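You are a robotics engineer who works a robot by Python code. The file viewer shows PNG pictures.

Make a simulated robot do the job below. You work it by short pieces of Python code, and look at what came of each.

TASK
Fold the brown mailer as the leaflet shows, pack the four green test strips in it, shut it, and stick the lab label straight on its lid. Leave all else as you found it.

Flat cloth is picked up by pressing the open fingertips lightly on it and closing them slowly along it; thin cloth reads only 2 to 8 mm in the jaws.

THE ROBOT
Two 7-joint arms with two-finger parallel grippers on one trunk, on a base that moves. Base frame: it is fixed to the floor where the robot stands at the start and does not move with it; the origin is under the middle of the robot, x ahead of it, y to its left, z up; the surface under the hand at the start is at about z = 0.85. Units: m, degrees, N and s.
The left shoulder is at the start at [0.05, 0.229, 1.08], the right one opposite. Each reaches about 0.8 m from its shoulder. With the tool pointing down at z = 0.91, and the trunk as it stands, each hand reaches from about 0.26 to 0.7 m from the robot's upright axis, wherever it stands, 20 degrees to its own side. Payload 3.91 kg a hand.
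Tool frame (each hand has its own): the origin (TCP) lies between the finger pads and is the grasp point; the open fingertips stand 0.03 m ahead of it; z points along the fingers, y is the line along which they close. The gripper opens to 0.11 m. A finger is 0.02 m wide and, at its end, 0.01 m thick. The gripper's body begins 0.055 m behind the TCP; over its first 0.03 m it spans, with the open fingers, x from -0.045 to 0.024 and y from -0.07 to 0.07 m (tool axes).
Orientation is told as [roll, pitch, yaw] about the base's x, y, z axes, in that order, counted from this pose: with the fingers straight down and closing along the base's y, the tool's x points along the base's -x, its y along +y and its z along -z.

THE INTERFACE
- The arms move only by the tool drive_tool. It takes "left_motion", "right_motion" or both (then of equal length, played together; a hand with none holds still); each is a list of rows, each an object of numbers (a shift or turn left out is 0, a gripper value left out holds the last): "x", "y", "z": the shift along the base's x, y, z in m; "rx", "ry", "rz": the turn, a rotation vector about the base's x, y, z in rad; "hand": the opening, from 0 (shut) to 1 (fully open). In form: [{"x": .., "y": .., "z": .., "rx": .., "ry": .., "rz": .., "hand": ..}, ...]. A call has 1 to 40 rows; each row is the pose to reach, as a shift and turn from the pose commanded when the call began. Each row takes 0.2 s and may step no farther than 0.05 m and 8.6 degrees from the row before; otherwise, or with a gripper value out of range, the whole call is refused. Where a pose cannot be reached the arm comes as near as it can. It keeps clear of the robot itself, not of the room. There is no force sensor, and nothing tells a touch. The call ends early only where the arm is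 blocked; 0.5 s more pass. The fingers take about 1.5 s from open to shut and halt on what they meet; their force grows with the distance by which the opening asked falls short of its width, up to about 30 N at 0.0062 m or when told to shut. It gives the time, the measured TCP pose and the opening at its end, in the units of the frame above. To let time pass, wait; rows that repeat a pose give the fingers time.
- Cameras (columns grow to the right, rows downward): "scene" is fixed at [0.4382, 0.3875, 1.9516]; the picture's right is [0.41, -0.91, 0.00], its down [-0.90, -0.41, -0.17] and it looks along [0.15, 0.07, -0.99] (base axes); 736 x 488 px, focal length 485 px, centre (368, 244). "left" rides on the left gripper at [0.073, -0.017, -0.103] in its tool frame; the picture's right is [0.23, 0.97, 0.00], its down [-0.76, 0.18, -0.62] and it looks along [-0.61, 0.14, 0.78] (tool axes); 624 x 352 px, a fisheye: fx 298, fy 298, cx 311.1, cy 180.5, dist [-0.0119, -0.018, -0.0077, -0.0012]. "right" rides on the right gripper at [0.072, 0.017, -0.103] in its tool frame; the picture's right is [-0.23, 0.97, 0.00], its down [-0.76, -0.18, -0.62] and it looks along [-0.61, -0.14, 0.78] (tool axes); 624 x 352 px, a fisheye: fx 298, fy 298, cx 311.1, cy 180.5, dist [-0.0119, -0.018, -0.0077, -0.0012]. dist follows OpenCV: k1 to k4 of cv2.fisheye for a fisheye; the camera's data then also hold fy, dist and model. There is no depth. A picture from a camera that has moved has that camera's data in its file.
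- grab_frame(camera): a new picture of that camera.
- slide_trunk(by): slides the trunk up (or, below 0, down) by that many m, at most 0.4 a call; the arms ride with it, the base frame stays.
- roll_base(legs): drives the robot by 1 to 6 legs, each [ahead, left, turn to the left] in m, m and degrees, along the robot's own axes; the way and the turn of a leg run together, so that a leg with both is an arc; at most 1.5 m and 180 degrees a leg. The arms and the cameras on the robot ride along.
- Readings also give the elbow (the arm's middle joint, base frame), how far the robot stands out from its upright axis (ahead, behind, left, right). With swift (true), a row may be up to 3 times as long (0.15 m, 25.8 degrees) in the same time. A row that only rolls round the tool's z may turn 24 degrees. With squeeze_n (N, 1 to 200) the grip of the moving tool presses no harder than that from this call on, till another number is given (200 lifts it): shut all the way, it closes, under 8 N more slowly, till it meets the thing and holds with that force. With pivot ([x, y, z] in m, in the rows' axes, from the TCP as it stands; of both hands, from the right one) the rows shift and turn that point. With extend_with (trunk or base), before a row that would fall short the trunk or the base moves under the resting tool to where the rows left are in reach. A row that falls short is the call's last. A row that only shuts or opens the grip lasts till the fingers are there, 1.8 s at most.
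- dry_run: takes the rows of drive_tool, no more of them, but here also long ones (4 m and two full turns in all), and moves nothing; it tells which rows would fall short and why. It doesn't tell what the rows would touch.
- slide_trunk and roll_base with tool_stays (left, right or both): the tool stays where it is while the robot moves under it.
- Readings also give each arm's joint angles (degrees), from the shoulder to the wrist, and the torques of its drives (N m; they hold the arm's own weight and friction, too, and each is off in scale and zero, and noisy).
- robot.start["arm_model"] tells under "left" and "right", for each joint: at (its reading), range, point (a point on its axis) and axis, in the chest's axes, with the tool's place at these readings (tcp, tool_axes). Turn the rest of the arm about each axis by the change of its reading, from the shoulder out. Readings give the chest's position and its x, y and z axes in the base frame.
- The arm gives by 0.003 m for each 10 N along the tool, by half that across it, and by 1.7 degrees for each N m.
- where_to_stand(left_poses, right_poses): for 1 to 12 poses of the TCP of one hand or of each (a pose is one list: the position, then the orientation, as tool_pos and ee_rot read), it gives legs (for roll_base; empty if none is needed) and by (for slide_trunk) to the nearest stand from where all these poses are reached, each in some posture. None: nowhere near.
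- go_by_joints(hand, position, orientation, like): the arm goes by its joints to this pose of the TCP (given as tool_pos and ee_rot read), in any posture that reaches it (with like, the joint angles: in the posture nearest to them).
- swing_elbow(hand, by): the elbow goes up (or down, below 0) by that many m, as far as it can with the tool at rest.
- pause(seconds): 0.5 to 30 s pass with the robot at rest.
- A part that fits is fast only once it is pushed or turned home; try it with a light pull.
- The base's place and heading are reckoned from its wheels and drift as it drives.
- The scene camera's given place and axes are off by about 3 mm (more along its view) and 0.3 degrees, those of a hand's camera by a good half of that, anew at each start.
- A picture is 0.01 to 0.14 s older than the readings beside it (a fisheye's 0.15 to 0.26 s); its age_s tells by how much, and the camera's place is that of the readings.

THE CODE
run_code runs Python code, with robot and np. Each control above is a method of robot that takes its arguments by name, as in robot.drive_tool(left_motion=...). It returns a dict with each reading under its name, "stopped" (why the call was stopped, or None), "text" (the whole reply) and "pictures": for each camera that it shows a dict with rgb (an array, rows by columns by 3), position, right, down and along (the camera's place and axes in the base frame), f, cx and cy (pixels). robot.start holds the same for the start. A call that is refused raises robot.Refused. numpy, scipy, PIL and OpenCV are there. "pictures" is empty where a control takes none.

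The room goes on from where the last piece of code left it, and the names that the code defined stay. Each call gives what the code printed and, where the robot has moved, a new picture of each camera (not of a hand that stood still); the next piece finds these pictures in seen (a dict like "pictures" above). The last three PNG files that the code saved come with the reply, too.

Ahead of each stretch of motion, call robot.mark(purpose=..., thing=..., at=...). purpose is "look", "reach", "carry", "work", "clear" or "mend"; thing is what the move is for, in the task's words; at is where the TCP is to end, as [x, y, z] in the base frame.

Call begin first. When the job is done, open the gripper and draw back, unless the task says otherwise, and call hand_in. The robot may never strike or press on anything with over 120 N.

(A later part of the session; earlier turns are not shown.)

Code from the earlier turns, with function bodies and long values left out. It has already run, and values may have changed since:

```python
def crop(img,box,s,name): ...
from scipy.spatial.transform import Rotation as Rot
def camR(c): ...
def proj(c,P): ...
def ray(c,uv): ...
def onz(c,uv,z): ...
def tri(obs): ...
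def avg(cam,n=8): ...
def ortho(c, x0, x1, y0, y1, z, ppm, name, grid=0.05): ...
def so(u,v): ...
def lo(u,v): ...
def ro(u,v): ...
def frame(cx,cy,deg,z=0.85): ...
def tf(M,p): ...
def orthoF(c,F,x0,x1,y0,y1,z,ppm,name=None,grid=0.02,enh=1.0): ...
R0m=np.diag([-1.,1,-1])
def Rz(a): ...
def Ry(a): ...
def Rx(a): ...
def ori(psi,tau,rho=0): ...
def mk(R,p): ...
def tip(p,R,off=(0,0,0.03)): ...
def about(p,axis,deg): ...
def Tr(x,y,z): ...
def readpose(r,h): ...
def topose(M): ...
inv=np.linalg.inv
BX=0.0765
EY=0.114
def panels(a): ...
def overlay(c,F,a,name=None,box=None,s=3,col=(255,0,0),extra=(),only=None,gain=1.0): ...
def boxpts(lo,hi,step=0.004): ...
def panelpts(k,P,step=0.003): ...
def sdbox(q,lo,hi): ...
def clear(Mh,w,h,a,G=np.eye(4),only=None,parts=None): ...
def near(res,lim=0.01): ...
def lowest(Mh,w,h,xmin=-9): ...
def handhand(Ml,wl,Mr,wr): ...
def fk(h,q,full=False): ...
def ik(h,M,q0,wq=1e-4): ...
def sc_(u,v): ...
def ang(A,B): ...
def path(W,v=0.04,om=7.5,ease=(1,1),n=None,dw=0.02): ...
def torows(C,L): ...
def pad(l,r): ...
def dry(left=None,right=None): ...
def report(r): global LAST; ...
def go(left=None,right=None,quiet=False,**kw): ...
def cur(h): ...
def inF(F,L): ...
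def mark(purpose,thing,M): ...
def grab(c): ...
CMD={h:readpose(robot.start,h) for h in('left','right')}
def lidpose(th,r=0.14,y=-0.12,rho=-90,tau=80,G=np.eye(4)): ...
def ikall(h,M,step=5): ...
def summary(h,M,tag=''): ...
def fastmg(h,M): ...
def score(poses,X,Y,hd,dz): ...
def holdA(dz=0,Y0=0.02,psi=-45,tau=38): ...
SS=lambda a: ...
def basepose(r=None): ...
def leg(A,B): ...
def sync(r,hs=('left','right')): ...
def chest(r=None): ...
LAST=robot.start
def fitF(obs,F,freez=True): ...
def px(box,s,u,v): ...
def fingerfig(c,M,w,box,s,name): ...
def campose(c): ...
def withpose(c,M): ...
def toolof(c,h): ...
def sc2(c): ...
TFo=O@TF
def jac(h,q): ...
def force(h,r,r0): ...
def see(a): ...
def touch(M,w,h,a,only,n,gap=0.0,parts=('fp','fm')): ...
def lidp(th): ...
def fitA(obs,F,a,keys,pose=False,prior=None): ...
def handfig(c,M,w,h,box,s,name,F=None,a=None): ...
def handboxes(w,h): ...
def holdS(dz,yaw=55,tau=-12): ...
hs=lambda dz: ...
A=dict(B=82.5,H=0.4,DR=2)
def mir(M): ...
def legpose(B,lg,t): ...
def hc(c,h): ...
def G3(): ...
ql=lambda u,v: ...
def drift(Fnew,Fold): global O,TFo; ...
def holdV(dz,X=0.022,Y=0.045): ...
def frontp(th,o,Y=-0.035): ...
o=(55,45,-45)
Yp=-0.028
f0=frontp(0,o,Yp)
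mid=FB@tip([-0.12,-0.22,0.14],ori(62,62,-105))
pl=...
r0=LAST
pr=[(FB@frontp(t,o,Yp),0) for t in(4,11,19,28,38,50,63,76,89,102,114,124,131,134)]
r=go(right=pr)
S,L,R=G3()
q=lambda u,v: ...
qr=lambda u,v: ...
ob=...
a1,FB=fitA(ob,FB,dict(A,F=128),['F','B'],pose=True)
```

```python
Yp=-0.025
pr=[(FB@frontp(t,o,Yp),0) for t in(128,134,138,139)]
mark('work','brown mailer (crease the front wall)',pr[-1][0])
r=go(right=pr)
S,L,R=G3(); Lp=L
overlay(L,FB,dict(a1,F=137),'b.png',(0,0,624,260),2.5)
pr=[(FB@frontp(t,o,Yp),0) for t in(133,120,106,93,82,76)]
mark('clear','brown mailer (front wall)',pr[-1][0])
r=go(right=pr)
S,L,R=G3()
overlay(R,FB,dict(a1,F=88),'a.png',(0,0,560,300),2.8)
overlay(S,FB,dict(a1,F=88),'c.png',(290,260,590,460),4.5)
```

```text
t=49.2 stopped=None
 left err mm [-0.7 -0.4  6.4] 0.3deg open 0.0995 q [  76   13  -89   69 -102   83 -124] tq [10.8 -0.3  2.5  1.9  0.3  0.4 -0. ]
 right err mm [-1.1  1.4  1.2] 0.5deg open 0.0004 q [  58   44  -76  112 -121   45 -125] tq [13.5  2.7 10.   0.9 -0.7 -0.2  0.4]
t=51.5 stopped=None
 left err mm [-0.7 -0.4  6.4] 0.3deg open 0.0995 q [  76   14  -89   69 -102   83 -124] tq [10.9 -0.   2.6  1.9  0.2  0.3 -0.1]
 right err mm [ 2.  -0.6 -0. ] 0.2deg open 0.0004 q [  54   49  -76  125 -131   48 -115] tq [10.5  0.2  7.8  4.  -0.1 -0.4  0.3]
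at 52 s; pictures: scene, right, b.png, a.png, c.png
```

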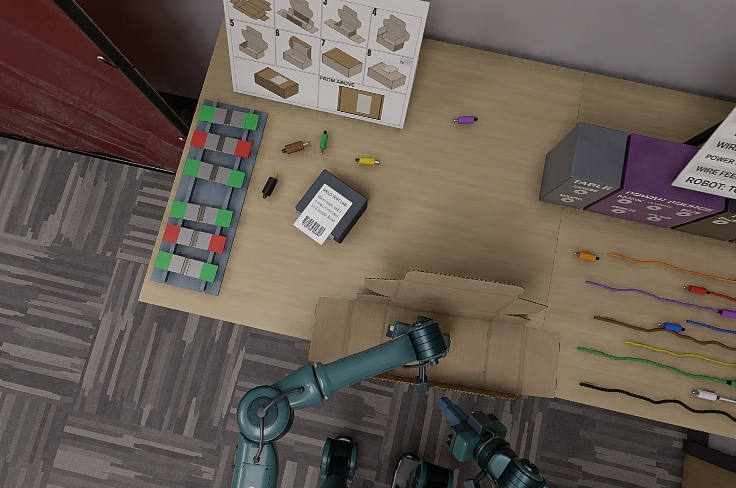

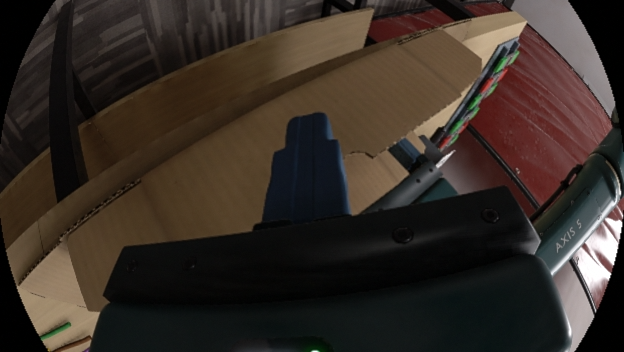

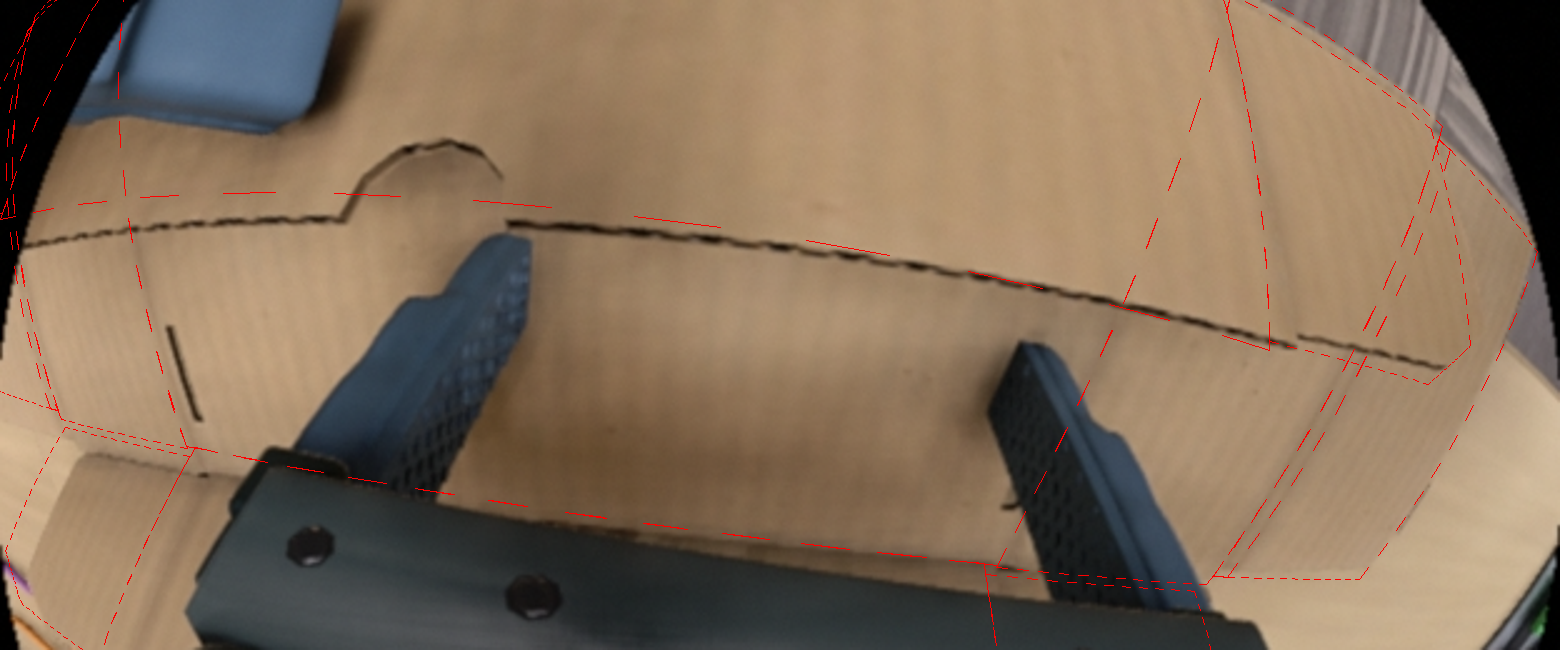

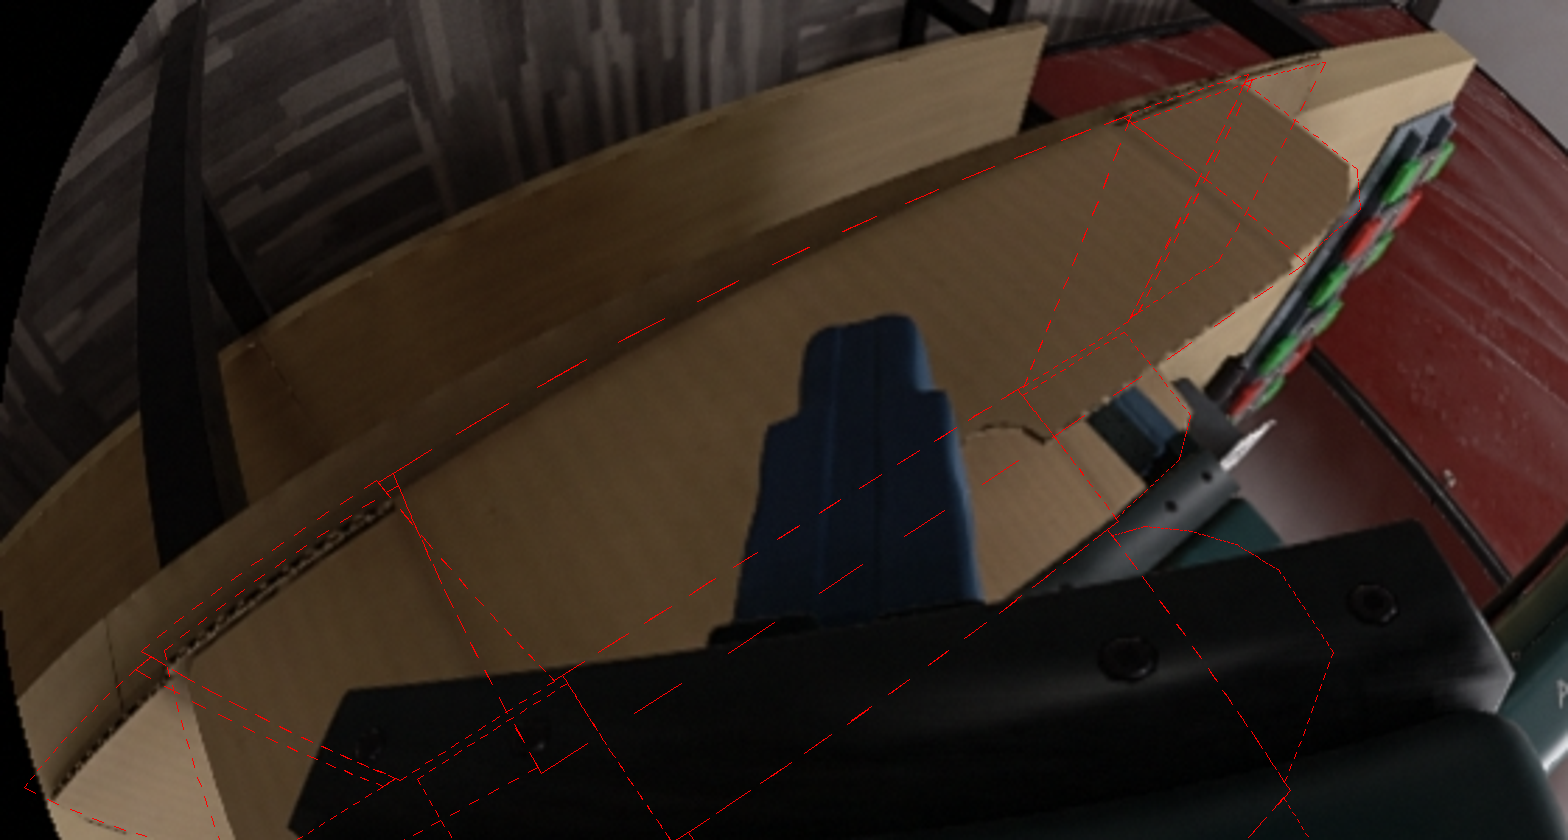

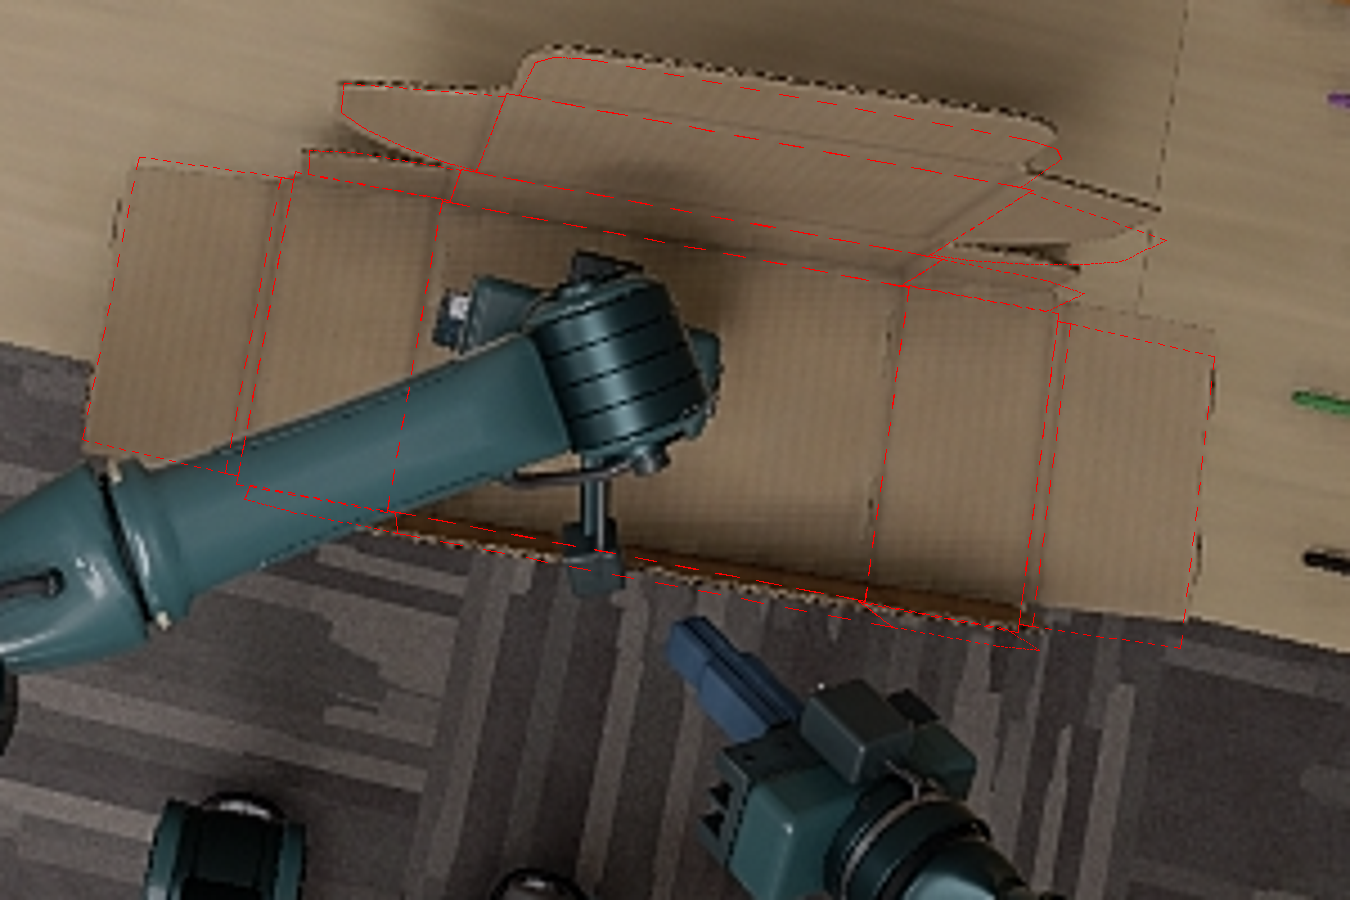

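```python
qr=lambda u,v:px((0,0),2.8,u,v)
ob=[(S,'inL',(-0.0705,0.2715),q(81,448)),(S,'inR',(-0.0705,-0.2715),q(1184,622)),(S,'inR',(0.0705,-0.2715),q(1214,330)),(S,'inL',(0.0705,0.2715),q(135,166)),(S,'base',(0.0775,-0.116),q(905,274)),(S,'eFR',(-0.133,-0.186),q(1048,631)),(S,'dR',(0.269,-0.173),q(1160,210)),(S,'dL',(0.269,0.173),q(340,82)),(S,'eBR',(0.133,-0.186),q(1080,269)),(S,'eBL',(0.133,0.186),q(302,151)),
(R,'eFL',(-0.133,0.186),qr(1349,166)),(R,'front',(-0.1503,0.114),qr(1297,262)),(R,'front',(-0.1503,0.011),qr(1047,441)),(R,'front',(-0.078,-0.114),qr(394,506)),(R,'inR',(-0.0705,-0.2715),qr(45,801))]
A,FB=fitA(ob,FB,dict(a1,F=88),['F','B'],pose=True); print(inv(TFo)@FB)
ql=lambda u,v:px((0,0),2.5,u,v)
fitA([(Lp,'front',(-0.1503,0.011),ql(507,222)),(Lp,'front',(-0.1503,-0.011),ql(345,219)),(Lp,'front',(-0.1503,0.114),ql(1297,348))],FB,dict(A,F=135),['F'])
print([tf(inv(FB)@L['tool'],[0,s*0.055,0.03]) for s in(1,-1)],Rot.from_matrix((inv(FB)@L['tool'])[:3,:3]@R0m).as_euler('xyz',degrees=True))
```

```text
{'F': 87.6, 'B': 79.8} [ 4.1077 -1.287   1.9041] res [1.8 1.6 0.3 0.2 1.2 0.6 0.9 0.3 0.8 1.1 2.5 2.  2.9 0.7 1.1]
[[ 0.9973 -0.0729  0.      0.0487]
 [ 0.0729  0.9973  0.      0.1358]
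 [ 0.      0.      1.      0.    ]
 [ 0.      0.      0.      1.    ]]
{'F': 134.9} [] res [ 3.5  2.  10.6]
[array([0.0195, 0.1031, 0.0014]), array([ 0.0093, -0.0064,  0.0016])] [-0.0725 -0.1336 -5.3219]
at 52 s; pictures: none, as the robot has not moved
```

```python
def earp(name,phi,o,a,r=0.052,zt=0.022):
    """name like eFR; finger tip on the ear's outer face"""
    h='right' if name[2]=='R' else 'left'; s=-1 if h=='right' else 1; sx=-1 if name[1]=='F' else 1
    b=dict(a); b[name]=phi; G=panels(b)[name][0]
    R_=ori(*o) if h=='right' else mir(mk(ori(*o),[0,0,0]))[:3,:3]
    M=tip(tf(G,[sx*(BX+zt),s*(EY+r),-0.012]),R_)
    return touch(M,0,h,b,[name],G[:3,2],parts=('fp','fm','rp','rm'))
Lrel=inv(FB)@CMD['left']
oF=lambda p:(np.interp(p,[0,60,135],[72,85,90]),np.interp(p,[0,60,135],[25,25,30]),-np.interp(p,[0,60,135],[72,85,90]))
for p in(-8,0,30,60,90,115,136):
    M=earp('eFR',p,oF(p),A); print(p,tf(M,[0,0,0.03]),near(clear(M,0,'right',dict(A,eFR=p)),0.014),handhand(Lrel,0.1,M,0),round(fastmg('right',inv(chest())@FB@M)))
oB=lambda p:(np.interp(p,[0,60,135],[85,85,85]),np.interp(p,[0,60,135],[48,46,42]),-90)
for p in(-8,0,15,30,60,90,115,136):
    M=earp('eBR',p,oB(p),A,zt=0.026); print(p,tf(M,[0,0,0.03]),near(clear(M,0,'right',dict(A,eFR=90,eBR=p)),0.014),handhand(Lrel,0.1,M,0),round(fastmg('right',inv(chest())@FB@M)))
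```

```text
-8 [-0.0968 -0.1638  0.0222] {'fm/eFR': 0.1, 'rm/eFR': 0.3, 'fp/eFR': 1.5, 'rp/eFR': 2.2} (0.152, 'km/body') 34
0 [-0.0885 -0.166   0.0225] {'fm/eFR': 0.1, 'fp/eFR': 0.1, 'rm/eFR': 2.0, 'rp/eFR': 2.2} (0.1498, 'km/body') 32
30 [-0.0629 -0.1656  0.0236] {'fp/eFR': 0.0, 'rp/eFR': 2.6, 'fm/eFR': 3.7, 'rm/eFR': 9.2} (0.1391, 'km/body') 28
60 [-0.0391 -0.1515  0.0246] {'fp/eFR': 0.1, 'rp/eFR': 4.0, 'fm/eFR': 7.4} (0.1206, 'km/body') 26
90 [-0.0255 -0.1237  0.0252] {'fp/eFR': 0.0, 'rp/eFR': 5.7, 'fm/eFR': 8.7} (0.0966, 'km/body') 26
115 [-0.025  -0.1035  0.0252] {'fp/eFR': 0.1, 'rp/eFR': 5.8, 'fm/eFR': 7.5} (0.0799, 'rm/fp') 27
136 [-0.0313 -0.0863  0.025 ] {'fp/eFR': 0.1, 'rp/eFR': 5.7, 'fm/eFR': 5.9} (0.0647, 'rm/fp') 28
-8 [ 0.1094 -0.1625  0.0215] {'rp/eBR': 0.0, 'rm/eBR': 2.0, 'fm/eBR': 4.7, 'fp/eBR': 5.0} (0.1604, 'rm/fp') -10
0 [ 0.0994 -0.166   0.0233] {'rp/eBR': 0.0, 'rm/eBR': 2.5, 'fp/eBR': 3.1, 'fm/eBR': 3.9} (0.1584, 'km/fp') -10
15 [ 0.081  -0.1678  0.0266] {'rp/eBR': 0.0, 'fp/eBR': 0.8, 'fm/eBR': 3.1, 'rm/eBR': 3.4} (0.1521, 'km/fp') 8
30 [ 0.0671 -0.1658  0.0291] {'fp/eBR': 0.0, 'rp/eBR': 2.6, 'fm/eBR': 3.7, 'rm/eBR': 8.1} (0.1456, 'km/fp') 7
60 [ 0.043  -0.1508  0.0335] {'fp/eBR': 0.0, 'fm/eBR': 5.9, 'rp/eBR': 8.4} (0.1258, 'km/fp') 5
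90 [ 0.0299 -0.1225  0.0358] {'fp/eBR': 0.1, 'fm/eBR': 6.7, 'rp/eBR': 11.7} (0.0969, 'rm/fp') 12
115 [ 0.0307 -0.1009  0.0357] {'fp/eBR': 0.0, 'fm/eBR': 5.5, 'rp/eBR': 11.6} (0.0752, 'rm/fp') 15
136 [ 0.0375 -0.0845  0.0345] {'fp/eBR': 0.1, 'fm/eBR': 4.0, 'rp/eBR': 10.3, 'motor/dR': 12.3} (0.0596, 'rm/fp') 16
at 52 s; pictures: none, as the robot has not moved
```

```python
for o_ in[(85,48,-90),(70,45,-75),(60,45,-65),(70,38,-75),(60,40,-70),(50,45,-60)]:
    print(o_)
    for p in(-8,0,20,45,90,136):
        M=earp('eBR',p,o_,A,zt=0.026); print('  ',p,tf(M,[0,0,0.03]),near(clear(M,0,'right',dict(A,eFR=90,eBR=p)),0.012),round(fastmg('right',inv(chest())@FB@M)))
summary('right',inv(chest())@FB@earp('eBR',0,(70,45,-75),A,zt=0.026))
```

```text
(85, 48, -90)
   -8 [ 0.1094 -0.1625  0.0215] {'rp/eBR': 0.0, 'rm/eBR': 2.0, 'fm/eBR': 4.7, 'fp/eBR': 5.0} -10
   0 [ 0.0994 -0.166   0.0233] {'rp/eBR': 0.0, 'rm/eBR': 2.5, 'fp/eBR': 3.1, 'fm/eBR': 3.9} -10
   20 [ 0.0758 -0.1674  0.0275] {'fp/eBR': 0.0, 'rp/eBR': 0.4, 'fm/eBR': 2.8, 'rm/eBR': 4.6} 8
   45 [ 0.0541 -0.1601  0.0315] {'fp/eBR': 0.0, 'fm/eBR': 4.8, 'rp/eBR': 5.7} 6
   90 [ 0.0299 -0.1218  0.0358] {'fp/eBR': 0.0, 'fm/eBR': 6.0} 9
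   136 [ 0.0382 -0.0838  0.0343] {'fp/eBR': 0.0, 'fm/eBR': 3.0, 'rp/eBR': 11.4, 'motor/dR': 11.6} 12
(70, 45, -75)
   -8 [ 0.1182 -0.1612  0.0199] {'rp/eBR': -0.1, 'rm/eBR': 2.8, 'body/dR': 9.9, 'fp/eBR': 10.7, 'fm/eBR': 10.9} 9
   0 [ 0.1079 -0.166   0.0218] {'rp/eBR': -0.0, 'rm/eBR': 4.4, 'fp/eBR': 7.8, 'fm/eBR': 9.0} 8
   20 [ 0.082  -0.1697  0.0264] {'rp/eBR': 0.0, 'fp/eBR': 3.6, 'rm/eBR': 6.8, 'fm/eBR': 7.2} 7
   45 [ 0.0549 -0.1609  0.0313] {'fp/eBR': 0.0, 'rp/eBR': 2.0, 'fm/eBR': 5.8, 'rm/eBR': 10.5} 6
   90 [ 0.0299 -0.1234  0.0358] {'fp/eBR': 0.0, 'fm/eBR': 7.0, 'rp/eBR': 10.9} 15
   136 [ 0.038  -0.084   0.0344] {'fp/eBR': 0.1, 'fm/eBR': 4.2} 19
(60, 45, -65)
   -8 [ 0.1249 -0.1603  0.0187] {'rp/eBR': -0.0, 'rm/eBR': 2.9, 'body/dR': 5.2} 9
   0 [ 0.1143 -0.166   0.0206] {'rp/eBR': -0.0, 'rm/eBR': 5.4, 'body/dR': 9.8} 9
   20 [ 0.0866 -0.1714  0.0256] {'rp/eBR': 0.0, 'fp/eBR': 5.9, 'rm/eBR': 8.6, 'fm/eBR': 10.0} 8
   45 [ 0.0558 -0.1619  0.0311] {'rp/eBR': 0.1, 'fp/eBR': 1.0, 'fm/eBR': 7.2, 'rm/eBR': 9.5} 10
   90 [ 0.0299 -0.1243  0.0358] {'fp/eBR': 0.1, 'fm/eBR': 7.4, 'rp/eBR': 9.9} 20
   136 [ 0.0384 -0.0836  0.0343] {'fp/eBR': 0.1, 'fm/eBR': 4.2} 26
(70, 38, -75)
   -8 [ 0.1166 -0.1614  0.0202] {'body/dR': -1.1, 'rp/eBR': -0.0, 'rm/eBR': 0.4, 'fm/eBR': 9.5, 'fp/eBR': 9.8} 7
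   0 [ 0.1066 -0.166   0.022 ] {'rp/eBR': -0.1, 'rm/eBR': 2.2, 'body/dR': 2.5, 'fp/eBR': 7.2, 'fm/eBR': 8.0} 7
   20 [ 0.0823 -0.1698  0.0264] {'rp/eBR': 0.1, 'fp/eBR': 3.8, 'rm/eBR': 6.4, 'fm/eBR': 7.2, 'body/dR': 9.6} 5
   45 [ 0.055  -0.161   0.0313] {'fp/eBR': 0.0, 'rp/eBR': 0.6, 'fm/eBR': 6.0, 'rm/eBR': 9.5} 11
   90 [ 0.0299 -0.1237  0.0358] {'fp/eBR': 0.1, 'fm/eBR': 7.5, 'rp/eBR': 8.6} 21
   136 [ 0.0379 -0.0842  0.0344] {'fp/eBR': 0.0, 'fm/eBR': 4.3, 'rp/eBR': 11.4} 25
(60, 40, -70)
   -8 [ 0.1226 -0.1606  0.0191] {'body/dR': -2.0, 'rp/eBR': -0.1, 'rm/eBR': -0.0} 6
   0 [ 0.1115 -0.166   0.0211] {'rp/eBR': -0.1, 'rm/eBR': 1.9, 'body/dR': 3.1, 'fp/eBR': 10.6, 'fm/eBR': 11.1} 8
   20 [ 0.0858 -0.1711  0.0257] {'rp/eBR': 0.0, 'fp/eBR': 5.6, 'rm/eBR': 6.7, 'fm/eBR': 8.8} 12
   45 [ 0.0558 -0.1618  0.0312] {'rp/eBR': 0.0, 'fp/eBR': 0.9, 'fm/eBR': 6.7, 'rm/eBR': 8.3} 19
   90 [ 0.0299 -0.1243  0.0358] {'fp/eBR': 0.1, 'fm/eBR': 6.9, 'rp/eBR': 7.6} 29
   136 [ 0.0383 -0.0837  0.0343] {'fp/eBR': 0.1, 'fm/eBR': 4.6} 35
(50, 45, -60)
   -8 [ 0.1319 -0.1593  0.0174] {'body/dR': -0.2, 'rp/eBR': -0.0, 'rm/eBR': 1.0} 7
   0 [ 0.12   -0.166   0.0196] {'rp/eBR': -0.0, 'rm/eBR': 3.9, 'body/dR': 5.3} 9
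   20 [ 0.0914 -0.1731  0.0247] {'rp/eBR': -0.1, 'fp/eBR': 9.1, 'rm/eBR': 9.2} 13
   45 [ 0.0578 -0.1639  0.0308] {'rp/eBR': 0.0, 'fp/eBR': 3.1, 'fm/eBR': 9.3, 'rm/eBR': 9.3} 21
   90 [ 0.0299 -0.1254  0.0358] {'fp/eBR': 0.0, 'fm/eBR': 7.6, 'rp/eBR': 8.3} 36
   136 [ 0.0389 -0.0832  0.0342] {'fp/eBR': 0.0, 'fm/eBR': 4.7, 'rm/eFR': 11.7} 45
 | A+ sw -145..140 best -130 mg 13 q [88, -9, 130, 45, 104, 79, 135] | A- sw -145..115 best 55 mg 43 q [60, 26, -51, 45, 97, -70, 2]
at 52 s; pictures: none, as the robot has not moved
```

```python
for o_ in[(80,48,-110),(75,50,-120),(70,48,-100),(80,50,-135)]:
    print(o_)
    for p in(-6,0,20,45,90,136):
        M=earp('eBR',p,o_,A,zt=0.026); print('  ',p,tf(M,[0,0,0.03]),near(clear(M,0,'right',dict(A,eFR=90,eBR=p)),0.016),round(fastmg('right',inv(chest())@FB@M)))
```

```text
(80, 48, -110)
   -6 [ 0.1091 -0.1633  0.0215] {'rm/eBR': 0.0, 'rp/eBR': 1.8, 'fm/eBR': 2.8, 'fp/eBR': 6.5, 'body/dR': 15.9} 4
   0 [ 0.1009 -0.166   0.023 ] {'rm/eBR': 0.0, 'fm/eBR': 1.5, 'rp/eBR': 1.8, 'fp/eBR': 4.8} 12
   20 [ 0.0747 -0.1669  0.0278] {'fm/eBR': 0.0, 'rm/eBR': 0.8, 'fp/eBR': 1.1, 'rp/eBR': 1.5} 21
   45 [ 0.053  -0.159   0.0317] {'fp/eBR': 0.0, 'fm/eBR': 1.7, 'rp/eBR': 6.5, 'rm/eBR': 9.0} 27
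   90 [ 0.0299 -0.1236  0.0358] {'fp/eBR': 0.0, 'fm/eBR': 4.9, 'rp/eBR': 12.8} 35
   136 [ 0.038  -0.0841  0.0344] {'fp/eBR': 0.1, 'fm/eBR': 5.9, 'rp/eBR': 12.1} 38
(75, 50, -120)
   -6 [ 0.1138 -0.1628  0.0207] {'rm/eBR': -0.0, 'rp/eBR': 4.3, 'fm/eBR': 5.6, 'fp/eBR': 11.0} 14
   0 [ 0.1053 -0.166   0.0222] {'rm/eBR': 0.0, 'fm/eBR': 3.8, 'rp/eBR': 4.4, 'fp/eBR': 8.7} 21
   20 [ 0.077  -0.1678  0.0273] {'fm/eBR': 0.0, 'rm/eBR': 0.3, 'rp/eBR': 3.0, 'fp/eBR': 3.4, 'fm/outR': 14.9} 35
   45 [ 0.0527 -0.1586  0.0317] {'fm/eBR': 0.0, 'fp/eBR': 0.9, 'rm/eBR': 7.1, 'rp/eBR': 7.4} 40
   90 [ 0.0299 -0.1237  0.0358] {'fp/eBR': 0.1, 'fm/eBR': 3.5, 'rp/eBR': 13.8} 48
   136 [ 0.039  -0.0831  0.0342] {'fp/eBR': 0.0, 'fm/eBR': 6.3, 'rp/eBR': 13.2} 52
(70, 48, -100)
   -6 [ 0.1127 -0.1629  0.0209] {'rp/eBR': -0.0, 'rm/eBR': 0.2, 'fm/eBR': 4.7, 'fp/eBR': 7.8, 'body/dR': 12.5} 16
   0 [ 0.1041 -0.166   0.0224] {'rp/eBR': 0.0, 'rm/eBR': 0.3, 'fm/eBR': 2.9, 'fp/eBR': 5.3} 18
   20 [ 0.0769 -0.1678  0.0273] {'rp/eBR': 0.1, 'rm/eBR': 0.5, 'fm/eBR': 0.8, 'fp/eBR': 1.3} 24
   45 [ 0.0534 -0.1594  0.0316] {'fp/eBR': 0.0, 'fm/eBR': 2.2, 'rp/eBR': 3.8, 'rm/eBR': 6.9} 29
   90 [ 0.0299 -0.1245  0.0358] {'fp/eBR': 0.1, 'fm/eBR': 5.2, 'rp/eBR': 12.3} 37
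   136 [ 0.0386 -0.0834  0.0343] {'fp/eBR': 0.0, 'fm/eBR': 5.6, 'rp/eBR': 13.8} 41
(80, 50, -135)
   -6 [ 0.1135 -0.1628  0.0207] {'rm/eBR': -0.1, 'fm/eBR': 6.3, 'rp/eBR': 7.7, 'fp/eBR': 13.3} -10
   0 [ 0.1053 -0.166   0.0222] {'rm/eBR': 0.0, 'fm/eBR': 4.5, 'rp/eBR': 7.8, 'fp/eBR': 11.2} 6
   20 [ 0.0773 -0.1679  0.0273] {'rm/eBR': 0.1, 'fm/eBR': 0.3, 'fp/eBR': 5.3, 'rp/eBR': 5.9, 'fm/outR': 14.5} 29
   45 [ 0.0534 -0.1593  0.0316] {'fm/eBR': 0.0, 'fp/eBR': 2.3, 'rm/eBR': 8.3, 'rp/eBR': 10.1} 42
   90 [ 0.0299 -0.1232  0.0358] {'fp/eBR': 0.0, 'fm/eBR': 2.6, 'rp/eBR': 14.4} 54
   136 [ 0.0395 -0.0826  0.0341] {'fp/eBR': 0.0, 'body/dR': 4.7, 'fm/eBR': 6.6, 'rp/eBR': 11.8} 54
at 52 s; pictures: none, as the robot has not moved
```

```python
e=lambda p:(FB@earp('eFR',p,oF(p),A),0)
app=path([cur('right'),(FB@Tr(-0.022,0.04,0.012)@earp('eFR',0,(65,33,-60),A),0),e(-9)],v=0.035,om=8,ease=(1,0))
pr=app+[e(p) for p in(3,18,36,55,75,95,112,126,134,137)]+[e(p) for p in(131,115,97,82,74)]
pl=[(Tr(0,0,-0.001*min(i+1,2))@CMD['left'],0.1) for i in range(len(pr))]
print(len(pr),dry(pl,pr),[near(clear(inv(FB)@M,w,'right',A),0.01) for M,w in app])
mark('work','brown mailer (right front ear)',e(137)[0])
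r=go(pl,pr); print(force('left',r,r0))
S,L,R=G3()
overlay(L,FB,dict(A,eFR=90),'b.png',(0,0,624,260),2.5)
overlay(R,FB,dict(A,eFR=90),'a.png',(0,0,560,300),2.8)
overlay(S,FB,dict(A,eFR=90),'c.png',(290,260,590,460),4.5)
```

```text
20 every row is in reach [{}, {}, {}, {}, {'fm/eFR': 9.3, 'fp/eFR': 9.4}]
t=55.8 stopped=None
 left err mm [-0.6 -0.4  8.4] 0.3deg open 0.0995 q [  76   13  -89   69 -102   83 -124] tq [10.2 -0.3  2.1  1.3  0.   0.  -0. ]
 right err mm [0.9 0.7 0.2] 0.3deg open 0.0004 q [  67   44  -76   87  -86   70 -147] tq [14.  -0.   9.2  2.3  0.3 -0.   0.4]
[  1.7978  -1.9955 -13.7848]
at 56 s; pictures: scene, right, b.png, a.png, c.png
```

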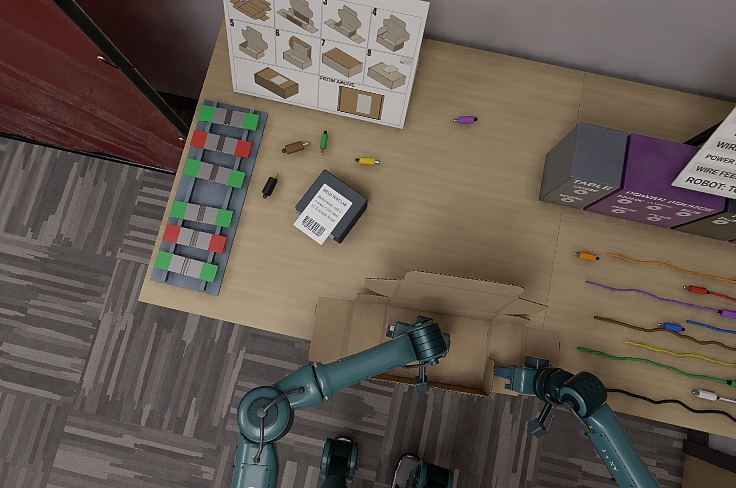

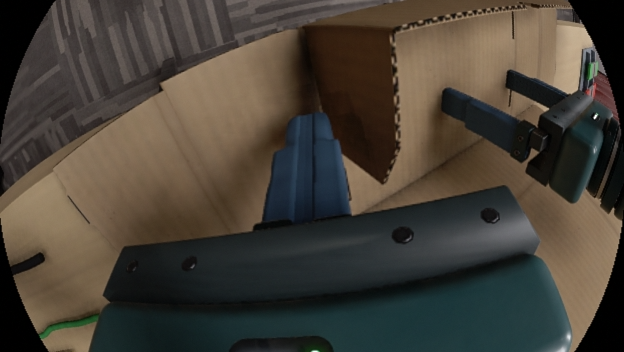

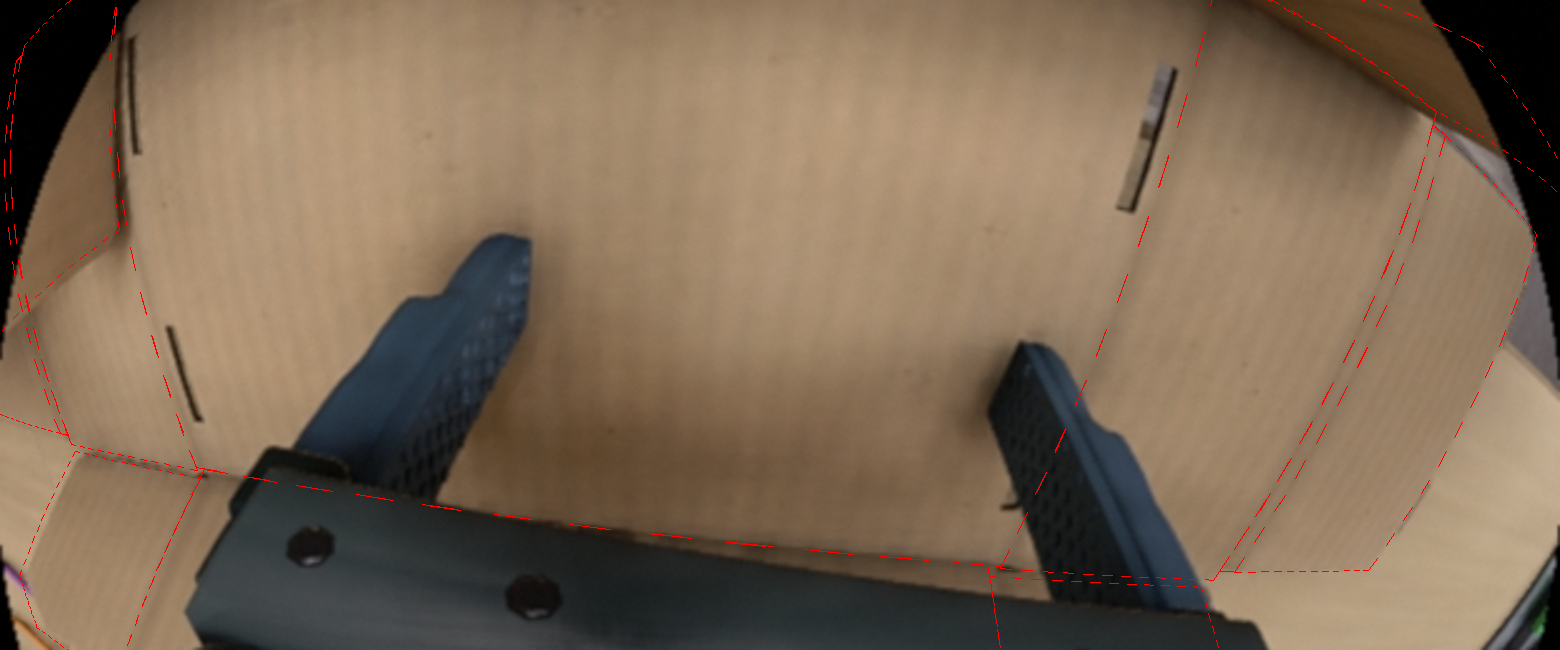

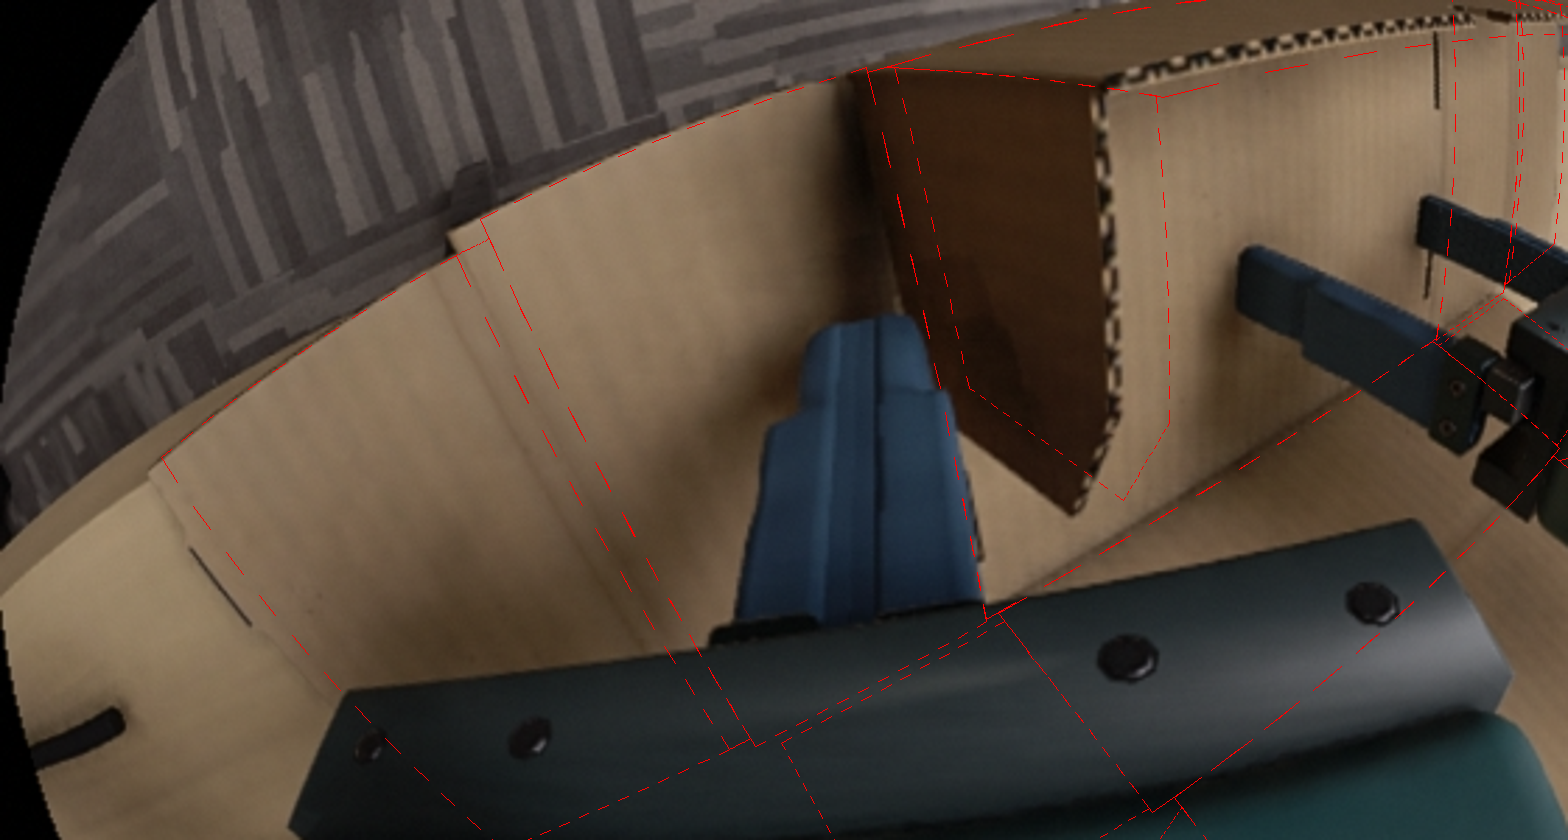

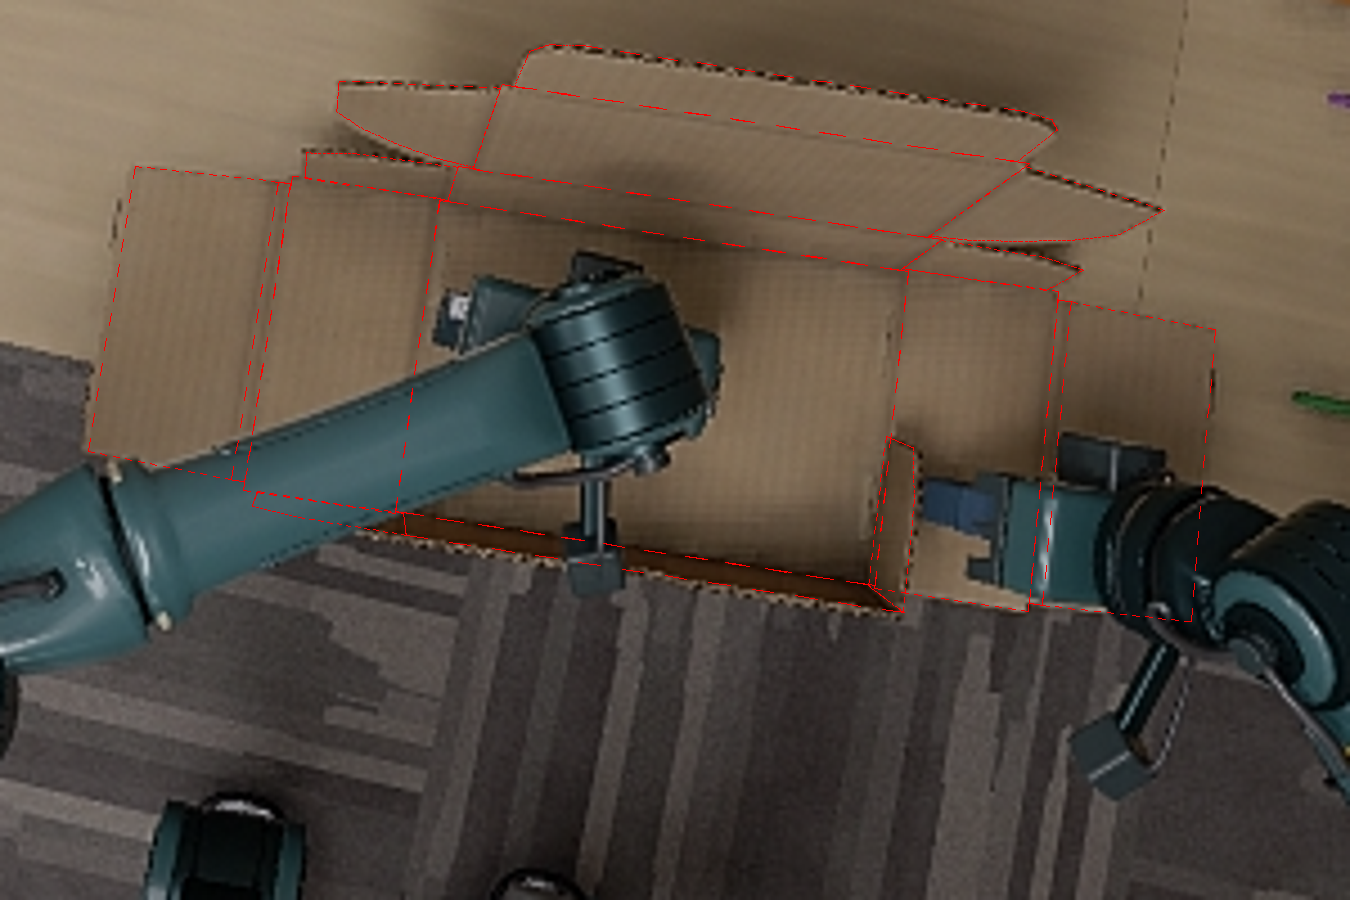

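```python
A['eFR']=90
oB=(72,48,-108)
e=lambda p:(FB@earp('eBR',p,oB,A,zt=0.026),0)
app=path([cur('right'),(FB@tip([0.02,-0.192,0.028],ori(78,38,-96)),0),(FB@tip([0.085,-0.208,0.026],ori(*oB)),0),(FB@tip([0.116,-0.195,0.023],ori(*oB)),0),(FB@tip([0.114,-0.168,0.022],ori(*oB)),0)],v=0.03,om=8,ease=(1,0))
pr=app+[e(p) for p in(3,18,36,55,75,95,112,126,134,137)]+[e(p) for p in(131,115,97,82,74)]
print(len(pr),dry(None,pr))
for i in range(len(app)-1):
    for t in(0,0.5):
        M=app[i][0].copy(); M[:3,3]=(1-t)*app[i][0][:3,3]+t*app[i+1][0][:3,3]; print(near(clear(inv(FB)@M,0,'right',A),0.012),end=' ')
```

```text
24 every row is in reach
{} {} {} {} {} {} {} {} {} {} {} {'fp/eBR': 9.8} {} {} {} {}
at 56 s; pictures: scene
```

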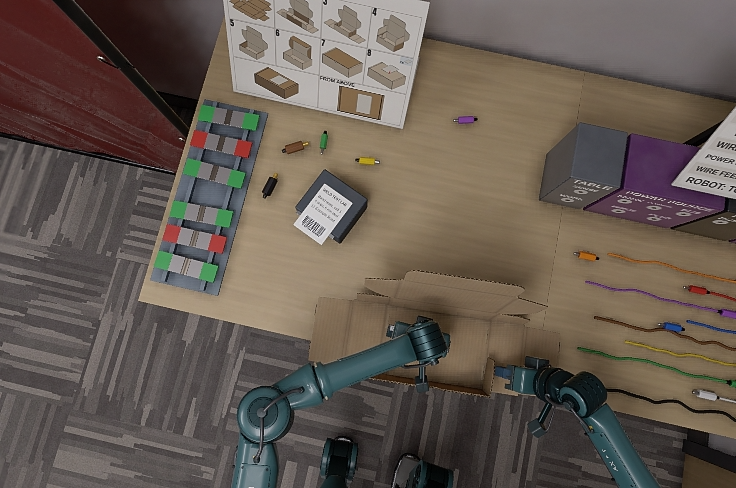

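```python
app=path([cur('right'),(FB@tip([0.02,-0.196,0.028],ori(78,38,-96)),0),(FB@tip([0.085,-0.214,0.026],ori(*oB)),0),(FB@tip([0.118,-0.199,0.023],ori(*oB)),0),(FB@tip([0.114,-0.168,0.022],ori(*oB)),0)],v=0.03,om=8,ease=(1,0))
pr=app+[e(p) for p in(3,18,36,55,75,95,112,126,134,137)]+[e(p) for p in(131,115,97,82,74)]
mark('work','brown mailer (right back ear)',e(137)[0])
r=go(None,pr)
S,L,R=G3(); A['eBR']=90
overlay(L,FB,A,'b.png',(0,0,624,300),2.5)
overlay(R,FB,A,'a.png',(100,0,624,300),2.8)
overlay(S,FB,A,'c.png',(290,260,590,460),4.5)
```

```text
t=61.0 stopped=None
 left err mm [-0.7 -0.4  8.4] 0.2deg open 0.0995 q [  76   13  -89   69 -102   83 -124] tq [10.  -0.2  2.   1.2  0.1 -0.  -0. ]
 right err mm [-0.  -0.2 -1.3] 0.3deg open 0.0004 q [  60   43  -68   75  -69   57 -136] tq [14.4  2.1  8.9  3.1  0.4 -0.1  0.5]
at 61 s; pictures: scene, right, b.png, a.png, c.png
```

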